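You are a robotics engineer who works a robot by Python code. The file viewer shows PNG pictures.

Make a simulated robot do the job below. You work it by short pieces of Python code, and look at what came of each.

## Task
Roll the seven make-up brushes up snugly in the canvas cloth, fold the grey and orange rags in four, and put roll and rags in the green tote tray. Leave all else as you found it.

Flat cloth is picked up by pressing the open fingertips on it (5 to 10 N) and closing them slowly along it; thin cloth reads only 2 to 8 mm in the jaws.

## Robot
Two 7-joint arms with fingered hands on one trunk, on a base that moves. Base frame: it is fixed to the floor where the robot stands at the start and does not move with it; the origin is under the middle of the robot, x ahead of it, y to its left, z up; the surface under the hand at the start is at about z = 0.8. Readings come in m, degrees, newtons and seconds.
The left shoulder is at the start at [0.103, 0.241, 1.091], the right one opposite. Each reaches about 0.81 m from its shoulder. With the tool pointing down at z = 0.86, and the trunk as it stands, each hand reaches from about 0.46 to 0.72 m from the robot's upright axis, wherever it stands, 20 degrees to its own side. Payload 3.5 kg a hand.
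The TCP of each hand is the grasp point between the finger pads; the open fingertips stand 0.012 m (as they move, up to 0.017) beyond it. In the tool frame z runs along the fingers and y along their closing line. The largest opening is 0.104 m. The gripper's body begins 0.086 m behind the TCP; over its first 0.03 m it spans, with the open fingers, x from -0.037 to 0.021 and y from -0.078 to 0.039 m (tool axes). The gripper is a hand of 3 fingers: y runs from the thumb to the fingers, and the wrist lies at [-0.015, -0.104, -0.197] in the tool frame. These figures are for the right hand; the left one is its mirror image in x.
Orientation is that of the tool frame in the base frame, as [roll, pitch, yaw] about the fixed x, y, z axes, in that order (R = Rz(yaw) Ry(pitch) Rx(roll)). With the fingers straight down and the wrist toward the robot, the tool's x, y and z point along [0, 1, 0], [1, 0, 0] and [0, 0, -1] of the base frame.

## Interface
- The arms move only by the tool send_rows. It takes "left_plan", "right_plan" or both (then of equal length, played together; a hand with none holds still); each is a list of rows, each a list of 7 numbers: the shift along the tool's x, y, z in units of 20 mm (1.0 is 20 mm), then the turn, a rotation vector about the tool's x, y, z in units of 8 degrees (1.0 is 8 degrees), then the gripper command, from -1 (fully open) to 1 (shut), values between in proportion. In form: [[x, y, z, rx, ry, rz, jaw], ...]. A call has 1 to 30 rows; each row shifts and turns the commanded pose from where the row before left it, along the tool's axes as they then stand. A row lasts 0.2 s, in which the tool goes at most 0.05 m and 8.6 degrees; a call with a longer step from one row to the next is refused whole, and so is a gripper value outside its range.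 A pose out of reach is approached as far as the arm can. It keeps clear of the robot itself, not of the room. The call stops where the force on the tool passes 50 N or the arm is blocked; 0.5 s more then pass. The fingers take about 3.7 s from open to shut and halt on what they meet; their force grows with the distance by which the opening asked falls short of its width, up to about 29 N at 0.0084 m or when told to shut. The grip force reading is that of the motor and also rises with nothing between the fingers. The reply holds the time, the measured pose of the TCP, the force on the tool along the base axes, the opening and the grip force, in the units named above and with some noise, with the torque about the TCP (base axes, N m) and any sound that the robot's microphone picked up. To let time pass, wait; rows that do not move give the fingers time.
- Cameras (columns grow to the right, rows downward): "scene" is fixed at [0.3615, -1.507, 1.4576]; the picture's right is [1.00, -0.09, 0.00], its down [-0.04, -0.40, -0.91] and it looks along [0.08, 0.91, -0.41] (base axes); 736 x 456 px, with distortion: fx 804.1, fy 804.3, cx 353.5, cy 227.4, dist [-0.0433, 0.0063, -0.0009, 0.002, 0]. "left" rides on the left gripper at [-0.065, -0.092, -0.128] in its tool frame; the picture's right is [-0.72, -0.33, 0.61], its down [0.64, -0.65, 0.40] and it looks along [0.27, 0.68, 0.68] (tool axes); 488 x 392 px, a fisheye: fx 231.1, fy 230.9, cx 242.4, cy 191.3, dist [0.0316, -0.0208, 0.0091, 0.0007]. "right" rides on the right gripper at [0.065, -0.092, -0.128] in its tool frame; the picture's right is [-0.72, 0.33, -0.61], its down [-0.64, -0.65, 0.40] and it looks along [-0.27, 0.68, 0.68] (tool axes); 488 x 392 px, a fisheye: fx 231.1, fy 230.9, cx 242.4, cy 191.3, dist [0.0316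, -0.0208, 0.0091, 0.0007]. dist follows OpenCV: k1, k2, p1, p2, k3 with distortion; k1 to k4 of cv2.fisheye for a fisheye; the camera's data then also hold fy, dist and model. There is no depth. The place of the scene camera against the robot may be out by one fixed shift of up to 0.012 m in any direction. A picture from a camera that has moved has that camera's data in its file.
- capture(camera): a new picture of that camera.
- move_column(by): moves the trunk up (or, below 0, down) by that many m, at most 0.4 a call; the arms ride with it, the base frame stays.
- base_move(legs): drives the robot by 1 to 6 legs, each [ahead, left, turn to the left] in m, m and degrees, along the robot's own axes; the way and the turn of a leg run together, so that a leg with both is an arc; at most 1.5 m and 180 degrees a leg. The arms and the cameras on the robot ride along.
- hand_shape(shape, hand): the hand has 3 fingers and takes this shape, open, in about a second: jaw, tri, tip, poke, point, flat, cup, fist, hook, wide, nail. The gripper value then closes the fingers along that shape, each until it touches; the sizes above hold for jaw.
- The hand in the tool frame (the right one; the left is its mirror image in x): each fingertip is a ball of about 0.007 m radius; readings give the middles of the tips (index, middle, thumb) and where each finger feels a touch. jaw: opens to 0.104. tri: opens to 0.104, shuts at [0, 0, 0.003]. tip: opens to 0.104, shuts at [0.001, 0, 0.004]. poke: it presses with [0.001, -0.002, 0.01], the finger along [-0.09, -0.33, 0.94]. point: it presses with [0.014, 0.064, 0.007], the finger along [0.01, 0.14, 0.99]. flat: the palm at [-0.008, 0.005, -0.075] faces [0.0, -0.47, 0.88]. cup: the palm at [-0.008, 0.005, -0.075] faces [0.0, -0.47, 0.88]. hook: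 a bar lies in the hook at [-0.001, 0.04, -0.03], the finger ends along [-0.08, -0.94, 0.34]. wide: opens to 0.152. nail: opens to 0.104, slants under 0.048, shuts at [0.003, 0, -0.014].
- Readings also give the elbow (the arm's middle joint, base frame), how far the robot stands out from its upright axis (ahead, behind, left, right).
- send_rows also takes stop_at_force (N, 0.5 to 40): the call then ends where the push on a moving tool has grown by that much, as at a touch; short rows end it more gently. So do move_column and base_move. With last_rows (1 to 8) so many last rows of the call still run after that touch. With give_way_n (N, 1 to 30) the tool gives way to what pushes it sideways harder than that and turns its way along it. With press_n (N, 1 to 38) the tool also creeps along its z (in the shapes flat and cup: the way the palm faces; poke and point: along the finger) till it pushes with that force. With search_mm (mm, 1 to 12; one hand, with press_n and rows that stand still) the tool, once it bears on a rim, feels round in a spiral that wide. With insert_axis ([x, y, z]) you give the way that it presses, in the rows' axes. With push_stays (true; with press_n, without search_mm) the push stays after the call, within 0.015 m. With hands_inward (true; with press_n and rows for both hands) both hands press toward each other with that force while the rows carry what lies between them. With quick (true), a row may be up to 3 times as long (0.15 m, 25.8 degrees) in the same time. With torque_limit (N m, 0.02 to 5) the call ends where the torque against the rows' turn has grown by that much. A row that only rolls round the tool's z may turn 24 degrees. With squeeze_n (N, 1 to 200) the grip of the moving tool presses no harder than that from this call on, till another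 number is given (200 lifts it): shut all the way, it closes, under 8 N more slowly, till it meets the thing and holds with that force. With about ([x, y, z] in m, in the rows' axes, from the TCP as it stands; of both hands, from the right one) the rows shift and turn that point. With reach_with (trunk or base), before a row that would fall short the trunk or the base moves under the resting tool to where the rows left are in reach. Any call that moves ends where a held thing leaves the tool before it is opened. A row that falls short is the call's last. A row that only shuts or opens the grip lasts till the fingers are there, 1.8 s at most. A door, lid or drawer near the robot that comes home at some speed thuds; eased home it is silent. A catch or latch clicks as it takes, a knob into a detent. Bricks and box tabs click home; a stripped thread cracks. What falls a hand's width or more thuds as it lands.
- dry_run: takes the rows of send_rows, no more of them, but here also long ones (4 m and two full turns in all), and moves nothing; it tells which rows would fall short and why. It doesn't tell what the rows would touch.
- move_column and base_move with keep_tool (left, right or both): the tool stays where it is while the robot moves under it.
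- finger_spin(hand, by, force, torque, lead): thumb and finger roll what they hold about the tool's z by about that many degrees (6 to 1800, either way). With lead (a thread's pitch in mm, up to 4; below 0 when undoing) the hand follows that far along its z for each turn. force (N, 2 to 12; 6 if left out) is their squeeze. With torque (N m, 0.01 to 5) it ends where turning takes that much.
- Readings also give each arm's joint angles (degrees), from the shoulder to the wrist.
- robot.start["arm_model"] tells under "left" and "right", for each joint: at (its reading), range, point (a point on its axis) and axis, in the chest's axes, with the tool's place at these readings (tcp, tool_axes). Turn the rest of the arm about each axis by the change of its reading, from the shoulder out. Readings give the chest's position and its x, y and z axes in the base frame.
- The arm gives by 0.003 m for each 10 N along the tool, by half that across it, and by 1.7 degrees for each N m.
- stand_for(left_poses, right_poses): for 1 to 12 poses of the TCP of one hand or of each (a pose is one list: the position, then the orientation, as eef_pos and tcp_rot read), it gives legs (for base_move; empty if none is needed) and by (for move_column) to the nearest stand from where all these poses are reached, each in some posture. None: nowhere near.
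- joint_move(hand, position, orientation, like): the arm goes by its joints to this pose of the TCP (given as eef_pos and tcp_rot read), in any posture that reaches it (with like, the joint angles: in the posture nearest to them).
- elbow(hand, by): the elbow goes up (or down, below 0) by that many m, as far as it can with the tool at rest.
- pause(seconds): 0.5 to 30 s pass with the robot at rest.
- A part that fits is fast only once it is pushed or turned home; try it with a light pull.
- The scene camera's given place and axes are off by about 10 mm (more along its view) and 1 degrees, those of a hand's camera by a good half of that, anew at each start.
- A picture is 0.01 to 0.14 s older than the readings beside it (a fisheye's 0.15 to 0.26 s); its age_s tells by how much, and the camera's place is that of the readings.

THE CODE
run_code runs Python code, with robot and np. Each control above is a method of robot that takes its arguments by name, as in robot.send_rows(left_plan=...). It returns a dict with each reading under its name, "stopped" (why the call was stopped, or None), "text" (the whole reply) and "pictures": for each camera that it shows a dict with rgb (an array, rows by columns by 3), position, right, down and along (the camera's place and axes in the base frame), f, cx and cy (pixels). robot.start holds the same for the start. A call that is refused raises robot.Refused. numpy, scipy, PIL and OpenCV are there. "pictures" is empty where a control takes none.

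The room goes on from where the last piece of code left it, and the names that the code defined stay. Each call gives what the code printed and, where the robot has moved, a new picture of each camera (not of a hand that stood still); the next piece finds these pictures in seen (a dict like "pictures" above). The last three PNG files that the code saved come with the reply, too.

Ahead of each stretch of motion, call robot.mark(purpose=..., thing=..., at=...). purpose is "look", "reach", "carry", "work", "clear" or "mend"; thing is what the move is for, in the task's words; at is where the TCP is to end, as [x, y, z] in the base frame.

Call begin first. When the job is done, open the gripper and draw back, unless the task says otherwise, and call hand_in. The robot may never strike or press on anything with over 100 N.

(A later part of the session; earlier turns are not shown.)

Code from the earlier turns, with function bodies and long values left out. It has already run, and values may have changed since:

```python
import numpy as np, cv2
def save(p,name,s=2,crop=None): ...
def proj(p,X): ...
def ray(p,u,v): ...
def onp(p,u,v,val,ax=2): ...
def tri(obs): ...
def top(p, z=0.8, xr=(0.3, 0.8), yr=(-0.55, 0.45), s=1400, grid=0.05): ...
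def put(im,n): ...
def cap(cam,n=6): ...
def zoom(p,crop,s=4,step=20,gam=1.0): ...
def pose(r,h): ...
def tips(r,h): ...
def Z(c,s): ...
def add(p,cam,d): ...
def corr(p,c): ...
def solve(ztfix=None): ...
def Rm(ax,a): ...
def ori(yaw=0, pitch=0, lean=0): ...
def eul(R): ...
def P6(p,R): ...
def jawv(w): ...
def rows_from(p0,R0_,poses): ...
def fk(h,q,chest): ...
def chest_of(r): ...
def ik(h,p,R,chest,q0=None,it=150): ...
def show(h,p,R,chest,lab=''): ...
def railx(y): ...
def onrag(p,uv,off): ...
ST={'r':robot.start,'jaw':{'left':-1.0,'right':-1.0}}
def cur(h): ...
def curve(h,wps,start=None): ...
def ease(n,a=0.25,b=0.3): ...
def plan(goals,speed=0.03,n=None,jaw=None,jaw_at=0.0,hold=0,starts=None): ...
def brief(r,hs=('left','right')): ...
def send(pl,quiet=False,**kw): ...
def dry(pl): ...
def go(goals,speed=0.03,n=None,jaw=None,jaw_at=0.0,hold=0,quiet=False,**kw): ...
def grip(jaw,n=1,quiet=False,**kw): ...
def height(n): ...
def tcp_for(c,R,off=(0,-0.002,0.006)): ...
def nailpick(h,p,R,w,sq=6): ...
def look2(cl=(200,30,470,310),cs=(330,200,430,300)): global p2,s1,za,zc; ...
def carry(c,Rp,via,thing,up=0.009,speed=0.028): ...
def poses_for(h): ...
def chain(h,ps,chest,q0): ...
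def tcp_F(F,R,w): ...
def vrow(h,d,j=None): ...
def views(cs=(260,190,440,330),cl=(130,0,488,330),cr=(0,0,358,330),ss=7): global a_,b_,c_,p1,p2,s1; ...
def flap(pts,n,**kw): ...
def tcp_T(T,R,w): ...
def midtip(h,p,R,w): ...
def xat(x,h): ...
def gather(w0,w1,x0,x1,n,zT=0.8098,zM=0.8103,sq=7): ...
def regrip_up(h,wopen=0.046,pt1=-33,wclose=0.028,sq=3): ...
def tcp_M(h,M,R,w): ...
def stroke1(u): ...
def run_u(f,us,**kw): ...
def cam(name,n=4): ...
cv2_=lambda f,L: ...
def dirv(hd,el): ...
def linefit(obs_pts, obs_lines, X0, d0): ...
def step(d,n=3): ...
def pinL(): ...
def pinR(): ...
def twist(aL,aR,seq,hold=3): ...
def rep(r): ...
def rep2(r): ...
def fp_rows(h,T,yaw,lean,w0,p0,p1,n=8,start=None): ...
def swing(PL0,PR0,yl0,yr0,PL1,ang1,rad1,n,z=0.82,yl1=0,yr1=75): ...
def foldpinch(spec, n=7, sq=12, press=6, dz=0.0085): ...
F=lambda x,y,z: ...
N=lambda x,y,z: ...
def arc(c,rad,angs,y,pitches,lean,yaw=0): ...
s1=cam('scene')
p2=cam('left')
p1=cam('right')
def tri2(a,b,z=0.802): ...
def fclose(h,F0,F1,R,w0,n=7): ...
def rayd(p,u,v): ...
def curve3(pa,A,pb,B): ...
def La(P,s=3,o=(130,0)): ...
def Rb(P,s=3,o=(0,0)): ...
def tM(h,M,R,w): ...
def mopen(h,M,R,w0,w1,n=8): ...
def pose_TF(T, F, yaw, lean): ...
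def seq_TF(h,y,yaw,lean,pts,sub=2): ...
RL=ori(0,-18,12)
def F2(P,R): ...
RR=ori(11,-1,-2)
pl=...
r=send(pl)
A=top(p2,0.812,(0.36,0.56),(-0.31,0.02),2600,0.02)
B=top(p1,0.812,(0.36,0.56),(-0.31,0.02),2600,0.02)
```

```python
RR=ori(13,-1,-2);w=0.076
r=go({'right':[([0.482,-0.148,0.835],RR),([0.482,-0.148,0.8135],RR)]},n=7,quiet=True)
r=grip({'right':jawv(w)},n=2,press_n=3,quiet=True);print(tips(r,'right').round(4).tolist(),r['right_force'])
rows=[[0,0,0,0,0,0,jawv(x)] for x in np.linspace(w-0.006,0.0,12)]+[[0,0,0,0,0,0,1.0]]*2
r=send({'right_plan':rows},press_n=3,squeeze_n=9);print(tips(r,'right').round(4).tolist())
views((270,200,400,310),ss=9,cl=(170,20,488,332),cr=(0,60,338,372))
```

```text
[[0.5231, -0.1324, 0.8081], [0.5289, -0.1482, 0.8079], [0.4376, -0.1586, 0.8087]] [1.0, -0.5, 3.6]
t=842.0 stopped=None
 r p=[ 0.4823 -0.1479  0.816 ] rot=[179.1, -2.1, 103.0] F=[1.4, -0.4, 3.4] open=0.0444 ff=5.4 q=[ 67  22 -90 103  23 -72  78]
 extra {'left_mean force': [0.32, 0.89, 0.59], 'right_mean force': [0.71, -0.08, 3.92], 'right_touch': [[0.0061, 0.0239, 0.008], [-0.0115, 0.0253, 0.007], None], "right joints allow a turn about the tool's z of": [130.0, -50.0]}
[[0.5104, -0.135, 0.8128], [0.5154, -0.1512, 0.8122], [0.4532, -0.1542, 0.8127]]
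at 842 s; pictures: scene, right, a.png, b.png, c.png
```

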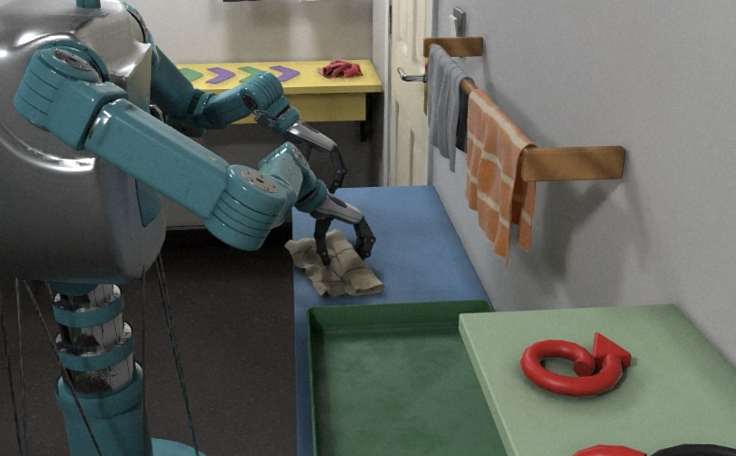

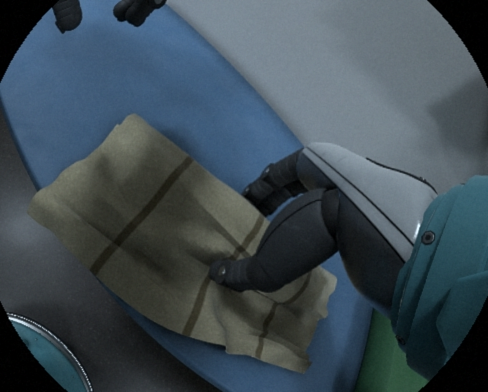

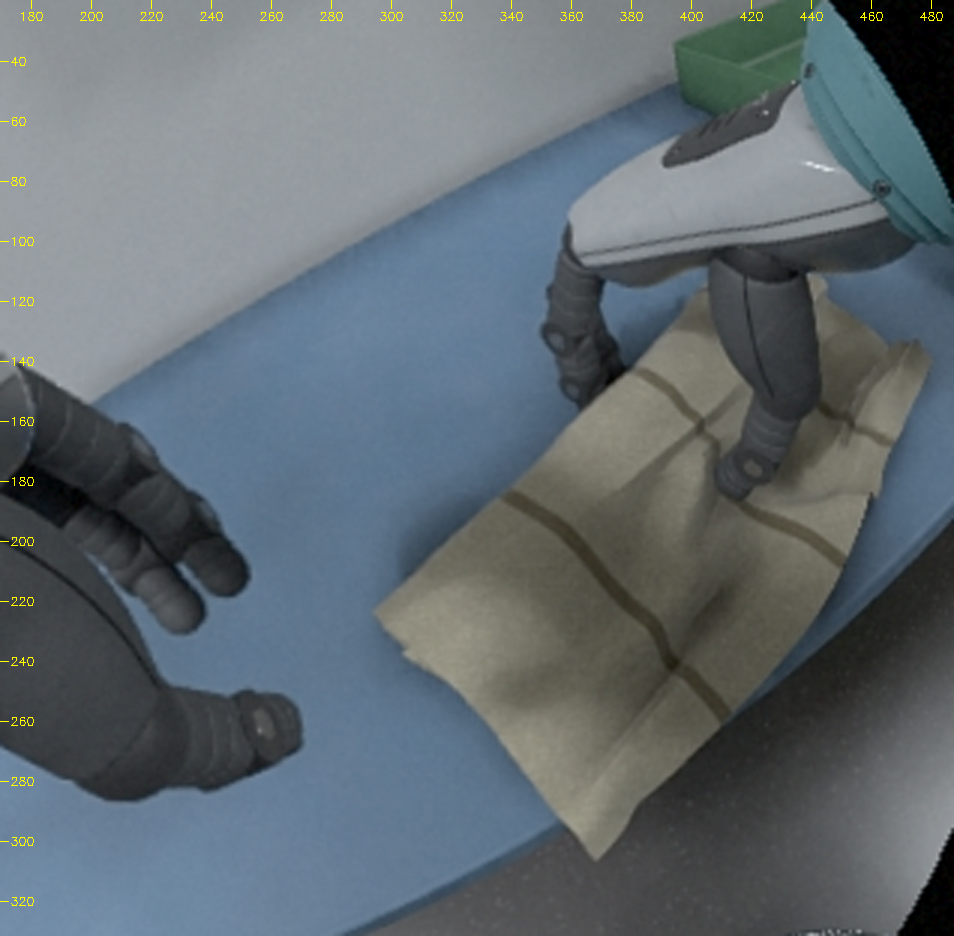

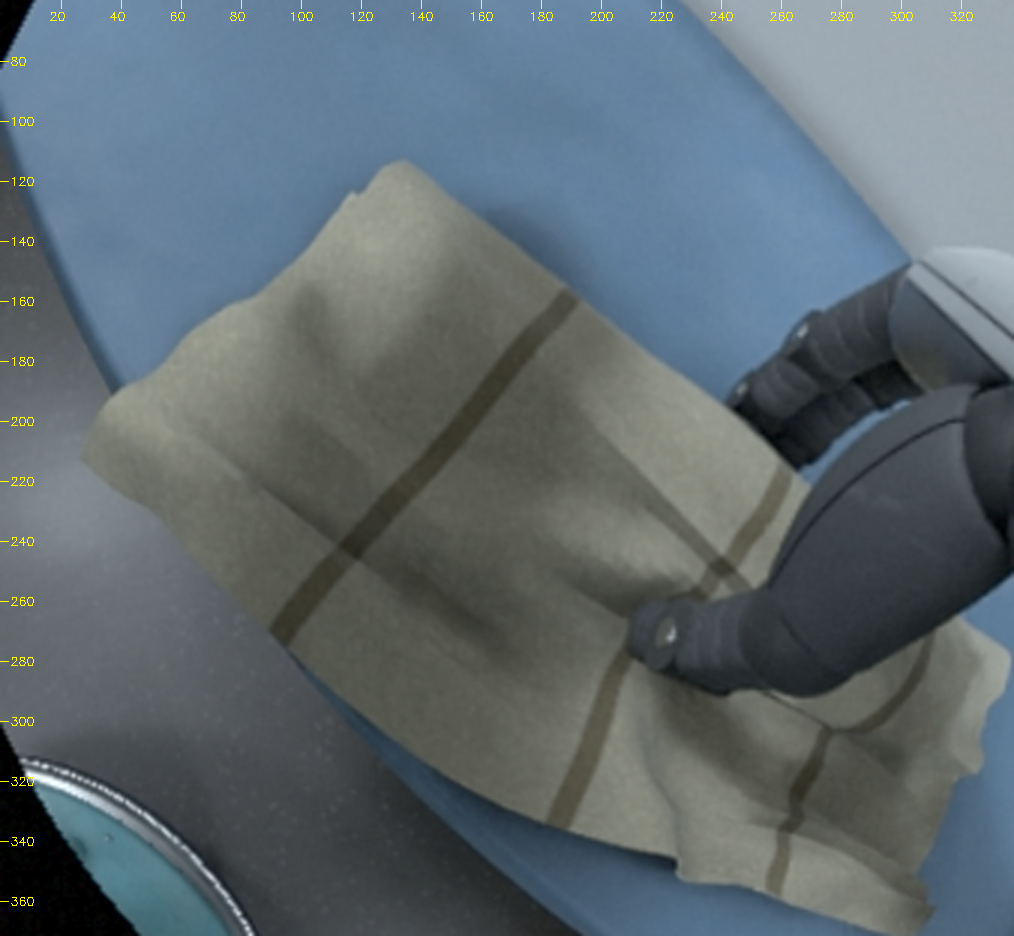

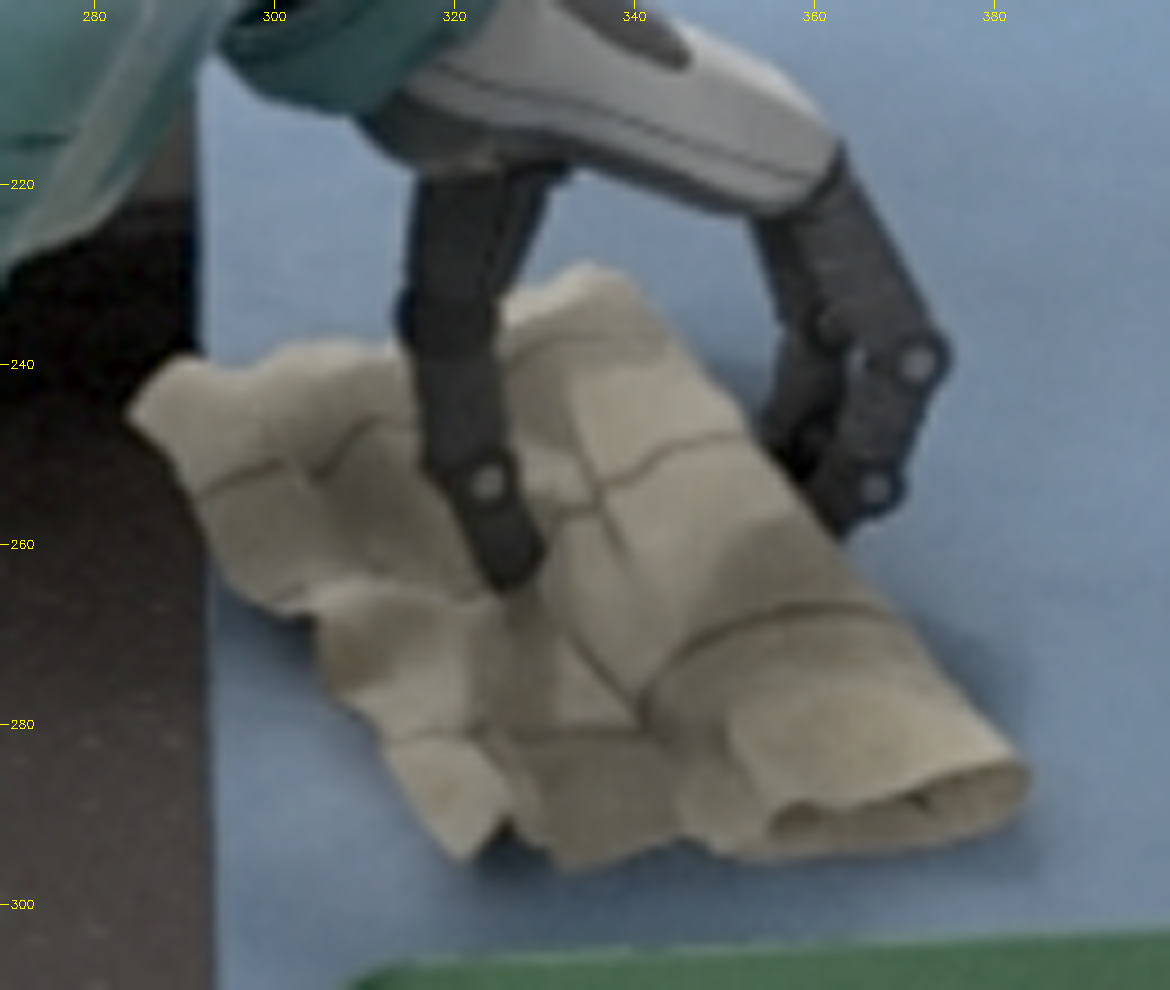

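```python
robot.mark(purpose='work',thing='canvas roll: tuck the loose end under',at=[0.50,-0.148,0.85])
r=go({'right':[([0.484,-0.148,0.83],RR),([0.492,-0.148,0.85],RR)]},n=10,hold=2,squeeze_n=10);print(tips(r,'right').round(4).tolist())
views((270,190,410,310),ss=8,cl=(170,20,488,332),cr=(0,60,338,372))
```

```text
t=844.5 stopped=stopped in row 10 (right hand): the held thing left the tool; the commanded pose is now the measured one
 r p=[ 0.4911 -0.1481  0.8476] rot=[179.2, -2.1, 103.0] F=[0.8, -0.1, 0.3] open=0.0078 ff=0.1 q=[ 70  22 -88 105  27 -75  76]
 extra {"right joints allow a turn about the tool's z of": [140.0, -150.0], 'stopped in row 10 (right hand)': 'the held thing left the tool; the commanded pose is now the measured one'}
[[0.5004, -0.1403, 0.844], [0.5073, -0.1556, 0.8437], [0.4797, -0.1506, 0.8449]]
at 845 s; pictures: scene, right, a.png, b.png, c.png
```

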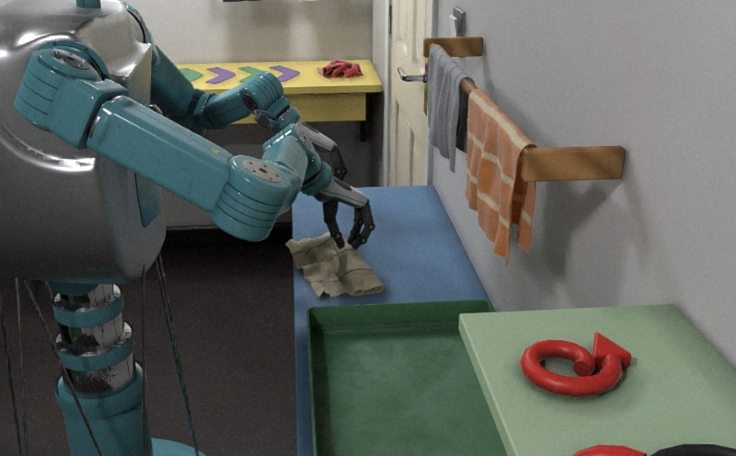

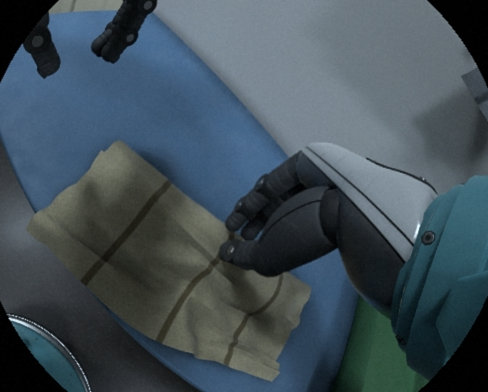

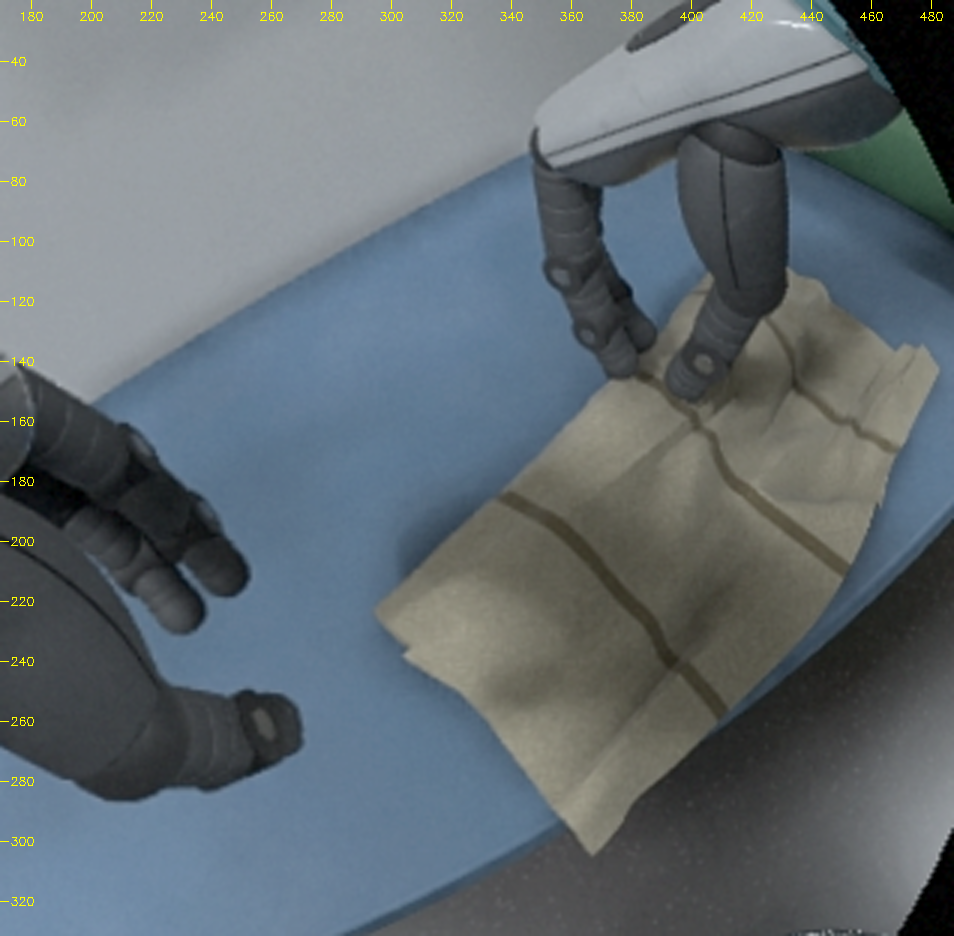

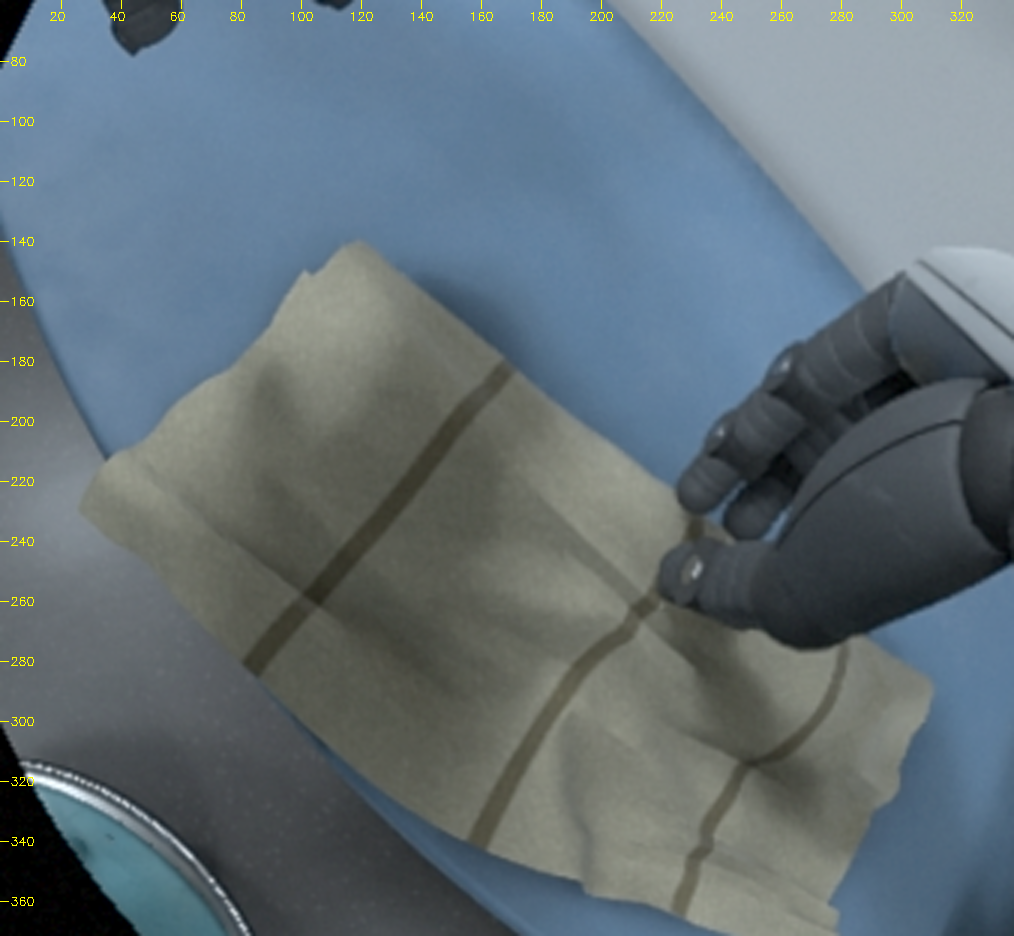

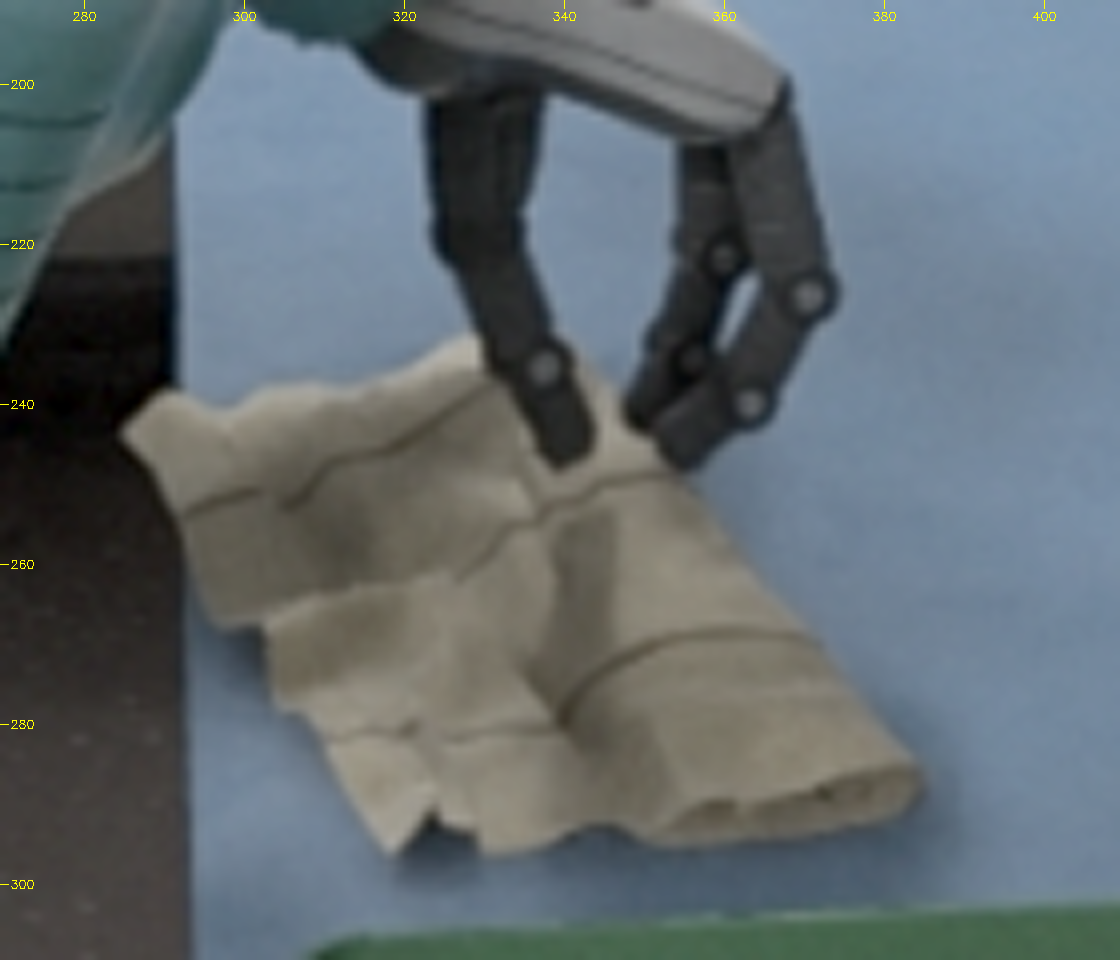

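```python
robot.mark(purpose='mend',thing='ends of the canvas roll',at=[0.46,-0.037,0.85])
RL=ori(12,0,8);RR=ori(12,0,-8);w=0.07
pl=plan({'left':[([0.46,-0.01,0.875],ori(8,-1,10)),([0.46,-0.036,0.855],RL)],'right':[([0.497,-0.18,0.866],ori(12,0,-4)),([0.513,-0.257,0.855],RR)]},n=12,jaw={'left':jawv(w),'right':jawv(w)},hold=1)
r=send(pl)
views((270,190,410,310),ss=8,cl=(170,20,488,372),cr=(0,20,338,372))
A=top(p2,0.808,(0.38,0.58),(-0.31,0.02),2600,0.02);B=top(p1,0.808,(0.38,0.58),(-0.31,0.02),2600,0.02)
put(np.hstack([A,B]),'c.png')
```

```text
t=847.5 stopped=None
 l p=[ 0.4598 -0.0358  0.8551] rot=[-179.8, 8.2, 101.8] F=[0.0, 0.7, 0.3] open=0.0714 ff=0.1 q=[ 33  25 -49 122   6 -95  68]
 r p=[ 0.5127 -0.2573  0.855 ] rot=[180.0, -7.7, 101.9] F=[0.6, 0.8, 0.5] open=0.0725 ff=0.0 q=[ 69  43 -83 110  36 -60  67]
 extra {"left joints allow a turn about the tool's z of": [250.0, -30.0], "right joints allow a turn about the tool's z of": [130.0, -40.0]}
at 848 s; pictures: scene, right, left, a.png, b.png, c.png
```

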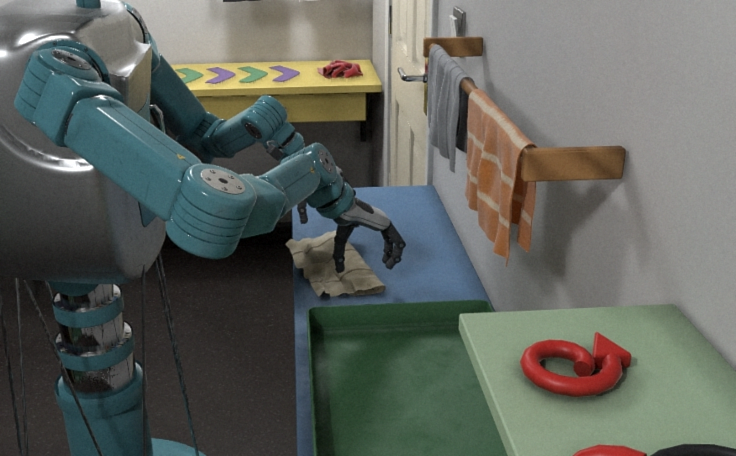

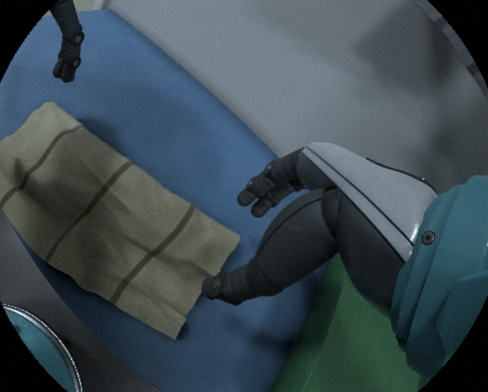

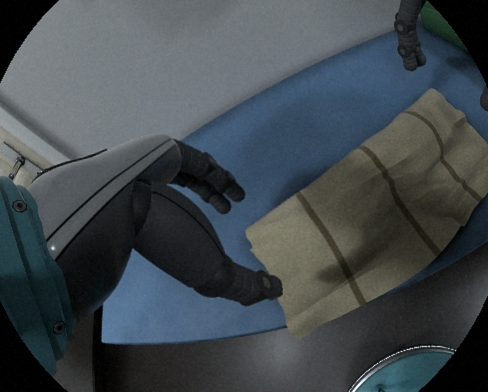

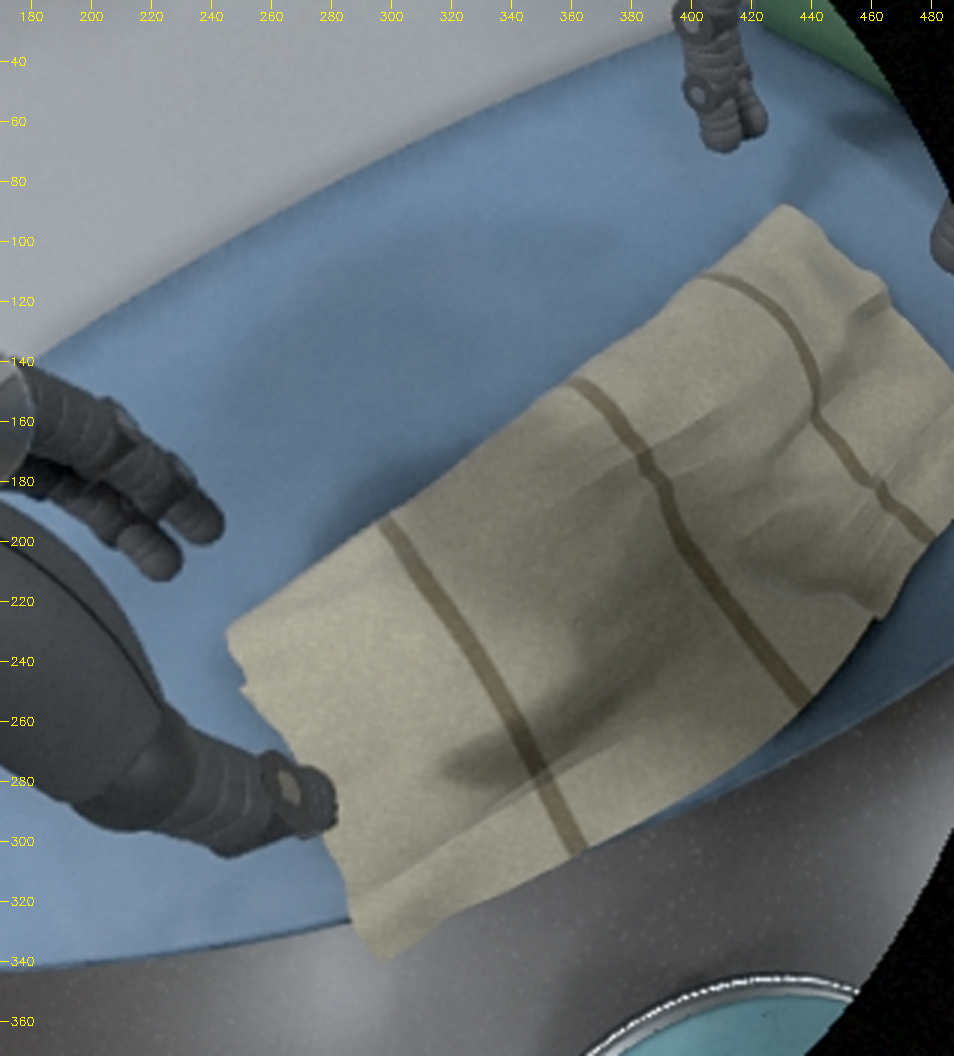

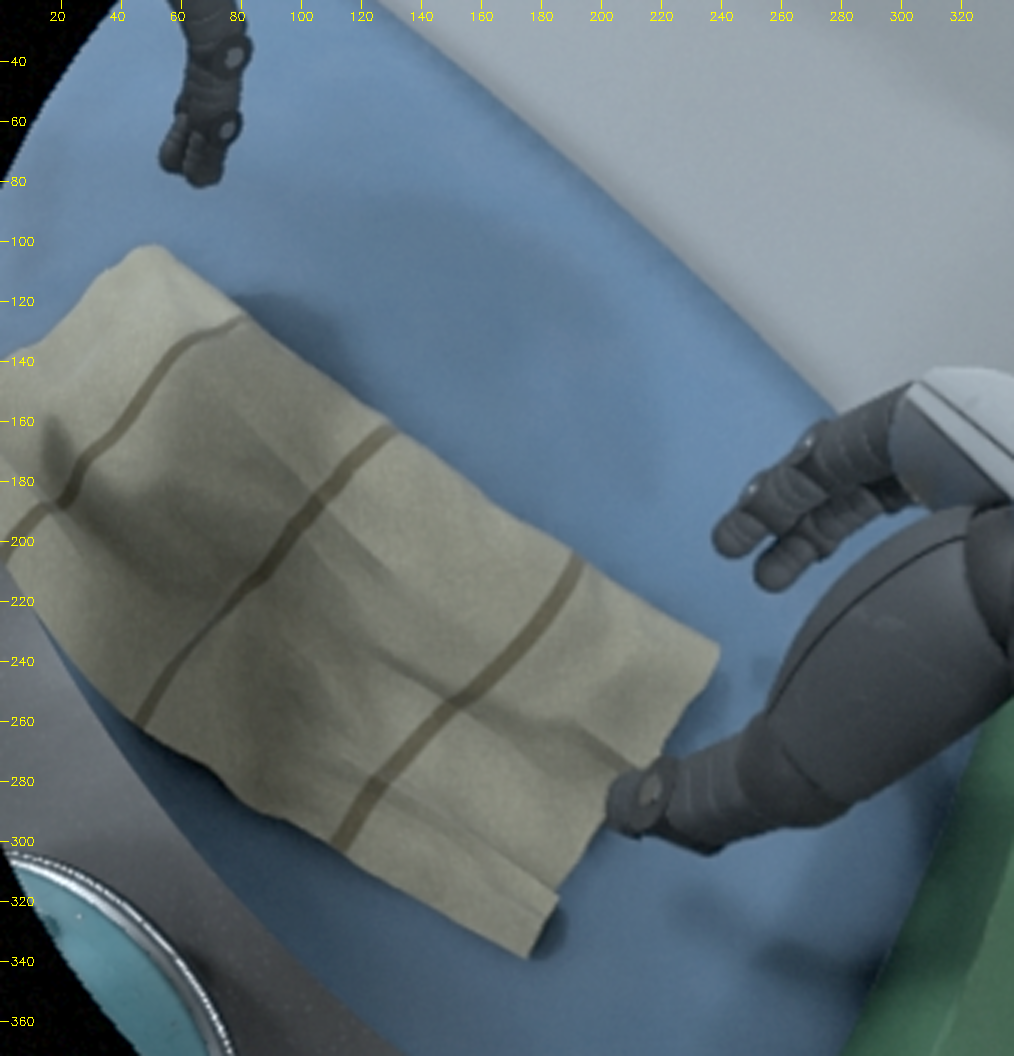

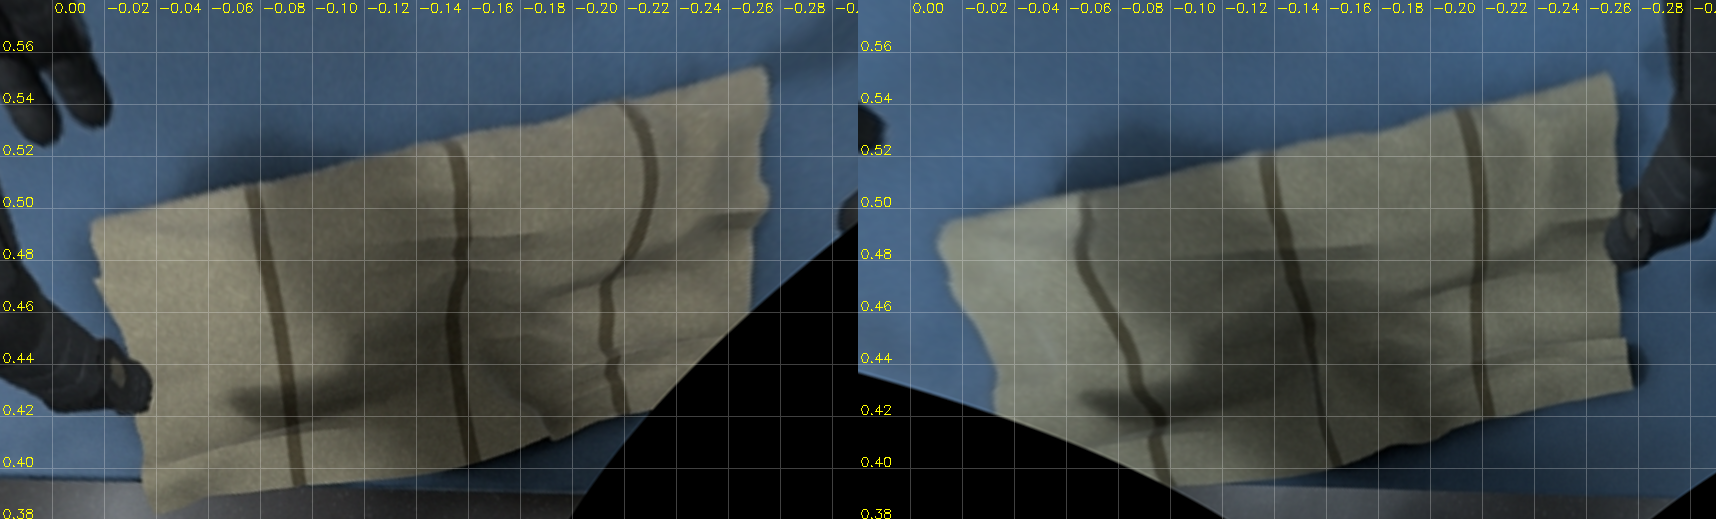

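```python
views()
brief(ST['r'])
for h in ('left','right'): print(h, tips(ST['r'],h))
```

```text
t=847.5 stopped=None
 l p=[ 0.4598 -0.0358  0.8551] rot=[-179.8, 8.2, 101.8] F=[0.0, 0.7, 0.3] open=0.0714 ff=0.1 q=[ 33  25 -49 122   6 -95  68]
 r p=[ 0.5127 -0.2573  0.855 ] rot=[180.0, -7.7, 101.9] F=[0.6, 0.8, 0.5] open=0.0725 ff=0.0 q=[ 69  43 -83 110  36 -60  67]
 extra {"left joints allow a turn about the tool's z of": [250.0, -30.0], "right joints allow a turn about the tool's z of": [130.0, -40.0]}
left [[ 0.5025 -0.0334  0.8516]
 [ 0.4993 -0.0174  0.8495]
 [ 0.4165 -0.0452  0.8526]]
right [[ 0.5524 -0.2421  0.8514]
 [ 0.556  -0.258   0.8493]
 [ 0.4701 -0.2661  0.8522]]
at 848 s; pictures: a.png, b.png, c.png
```

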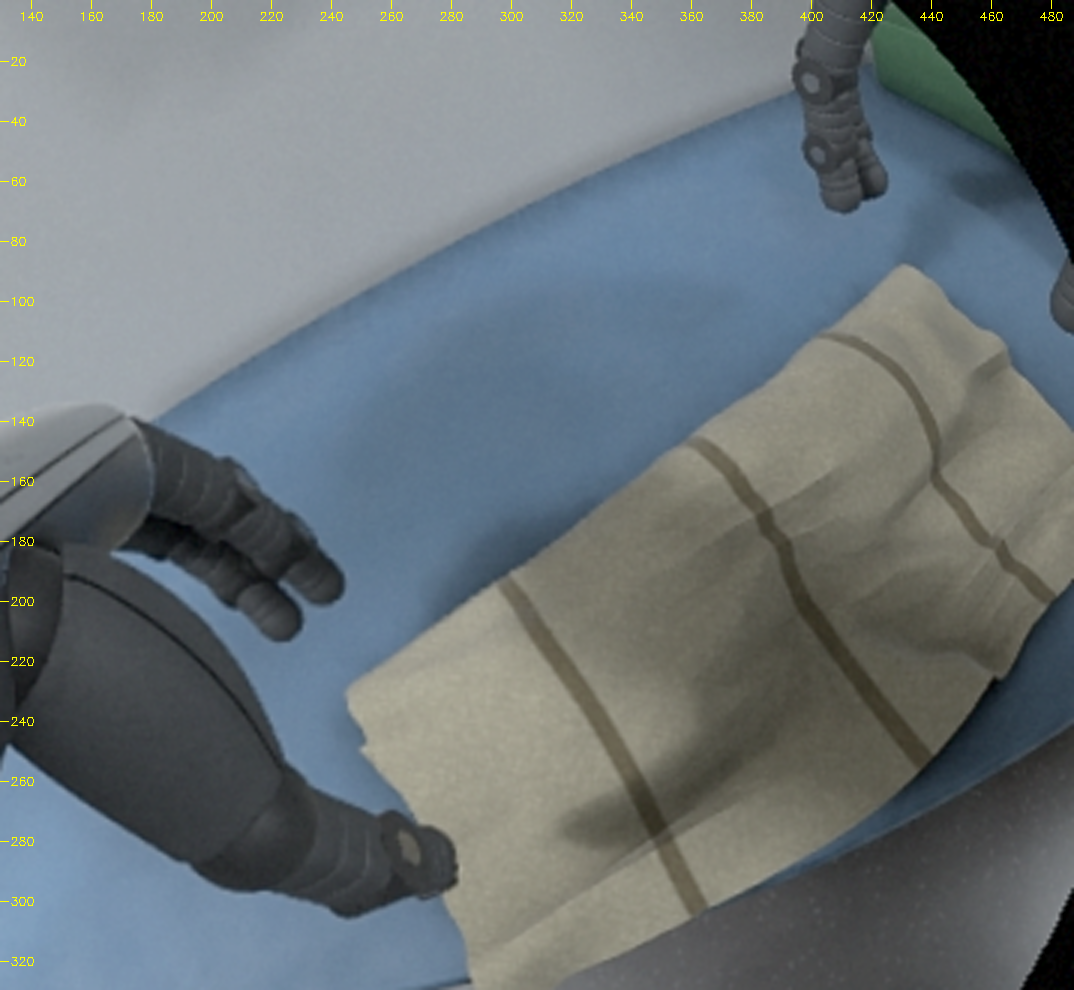

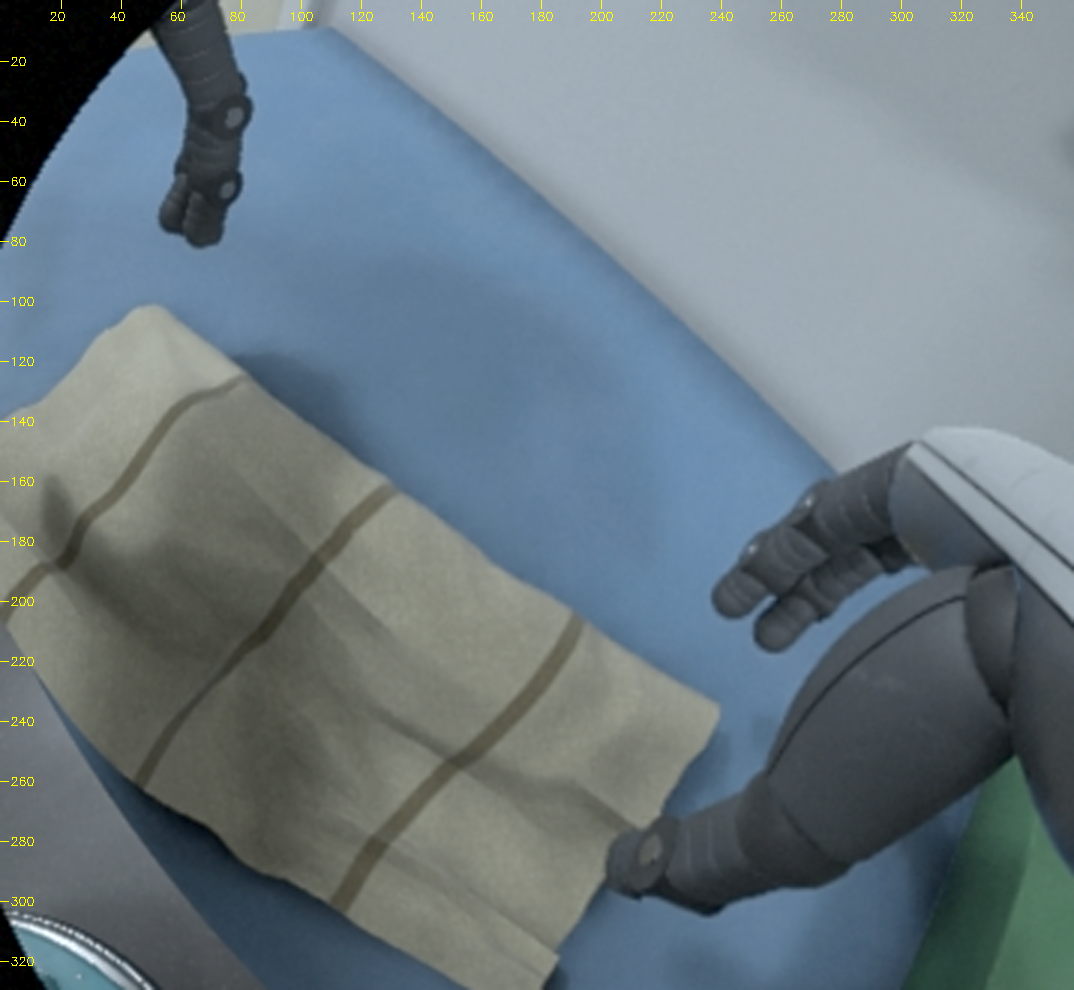

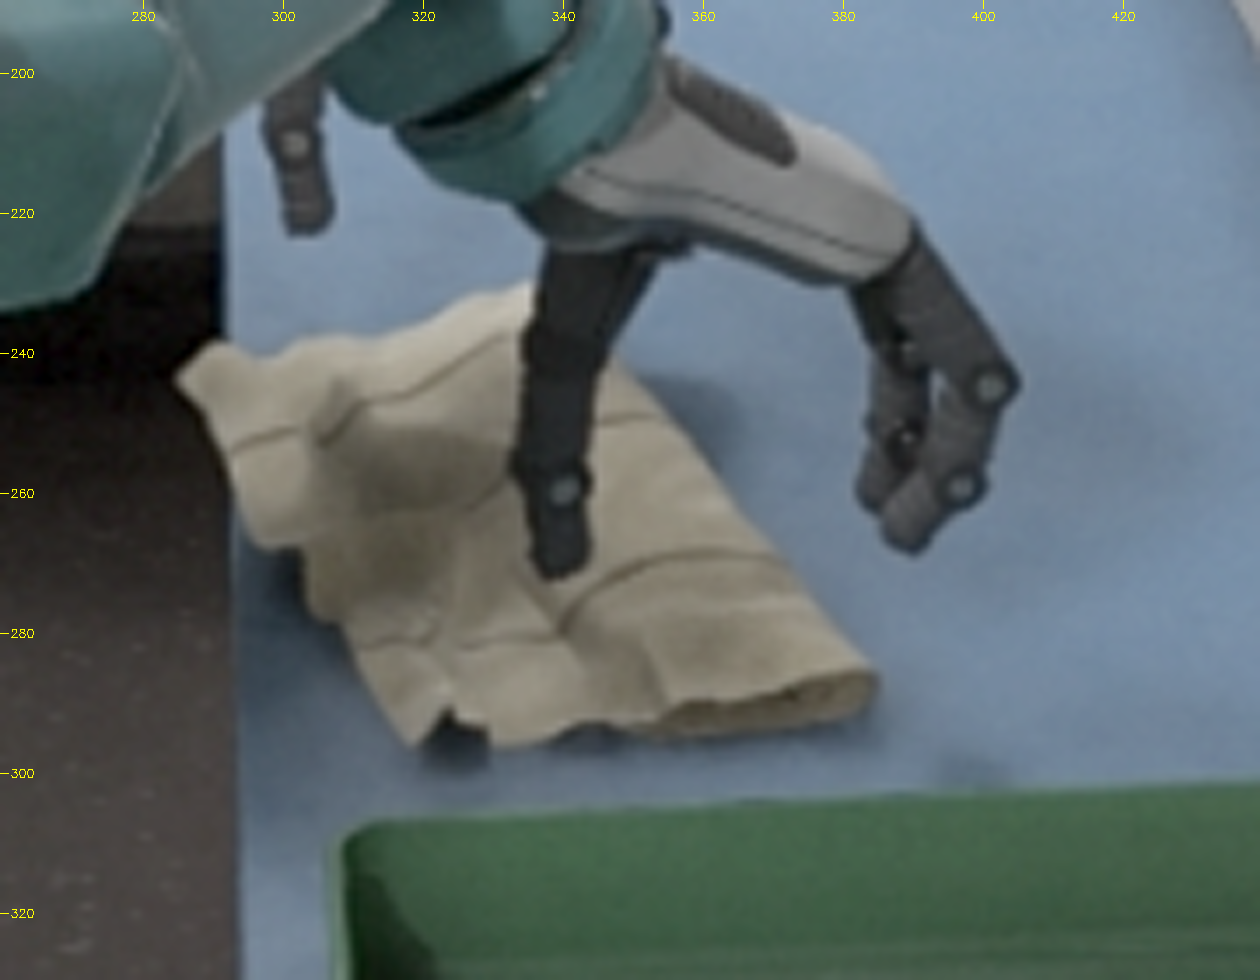

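```python
put(top(p2,0.812,(0.35,0.62),(-0.34,0.06),3000,0.02),'a.png')
put(top(p1,0.812,(0.35,0.62),(-0.34,0.06),3000,0.02),'b.png')
put(zoom(s1,(0,0,736,456),2,step=50),'c.png')
```

```text
at 848 s; pictures: a.png, b.png, c.png
```

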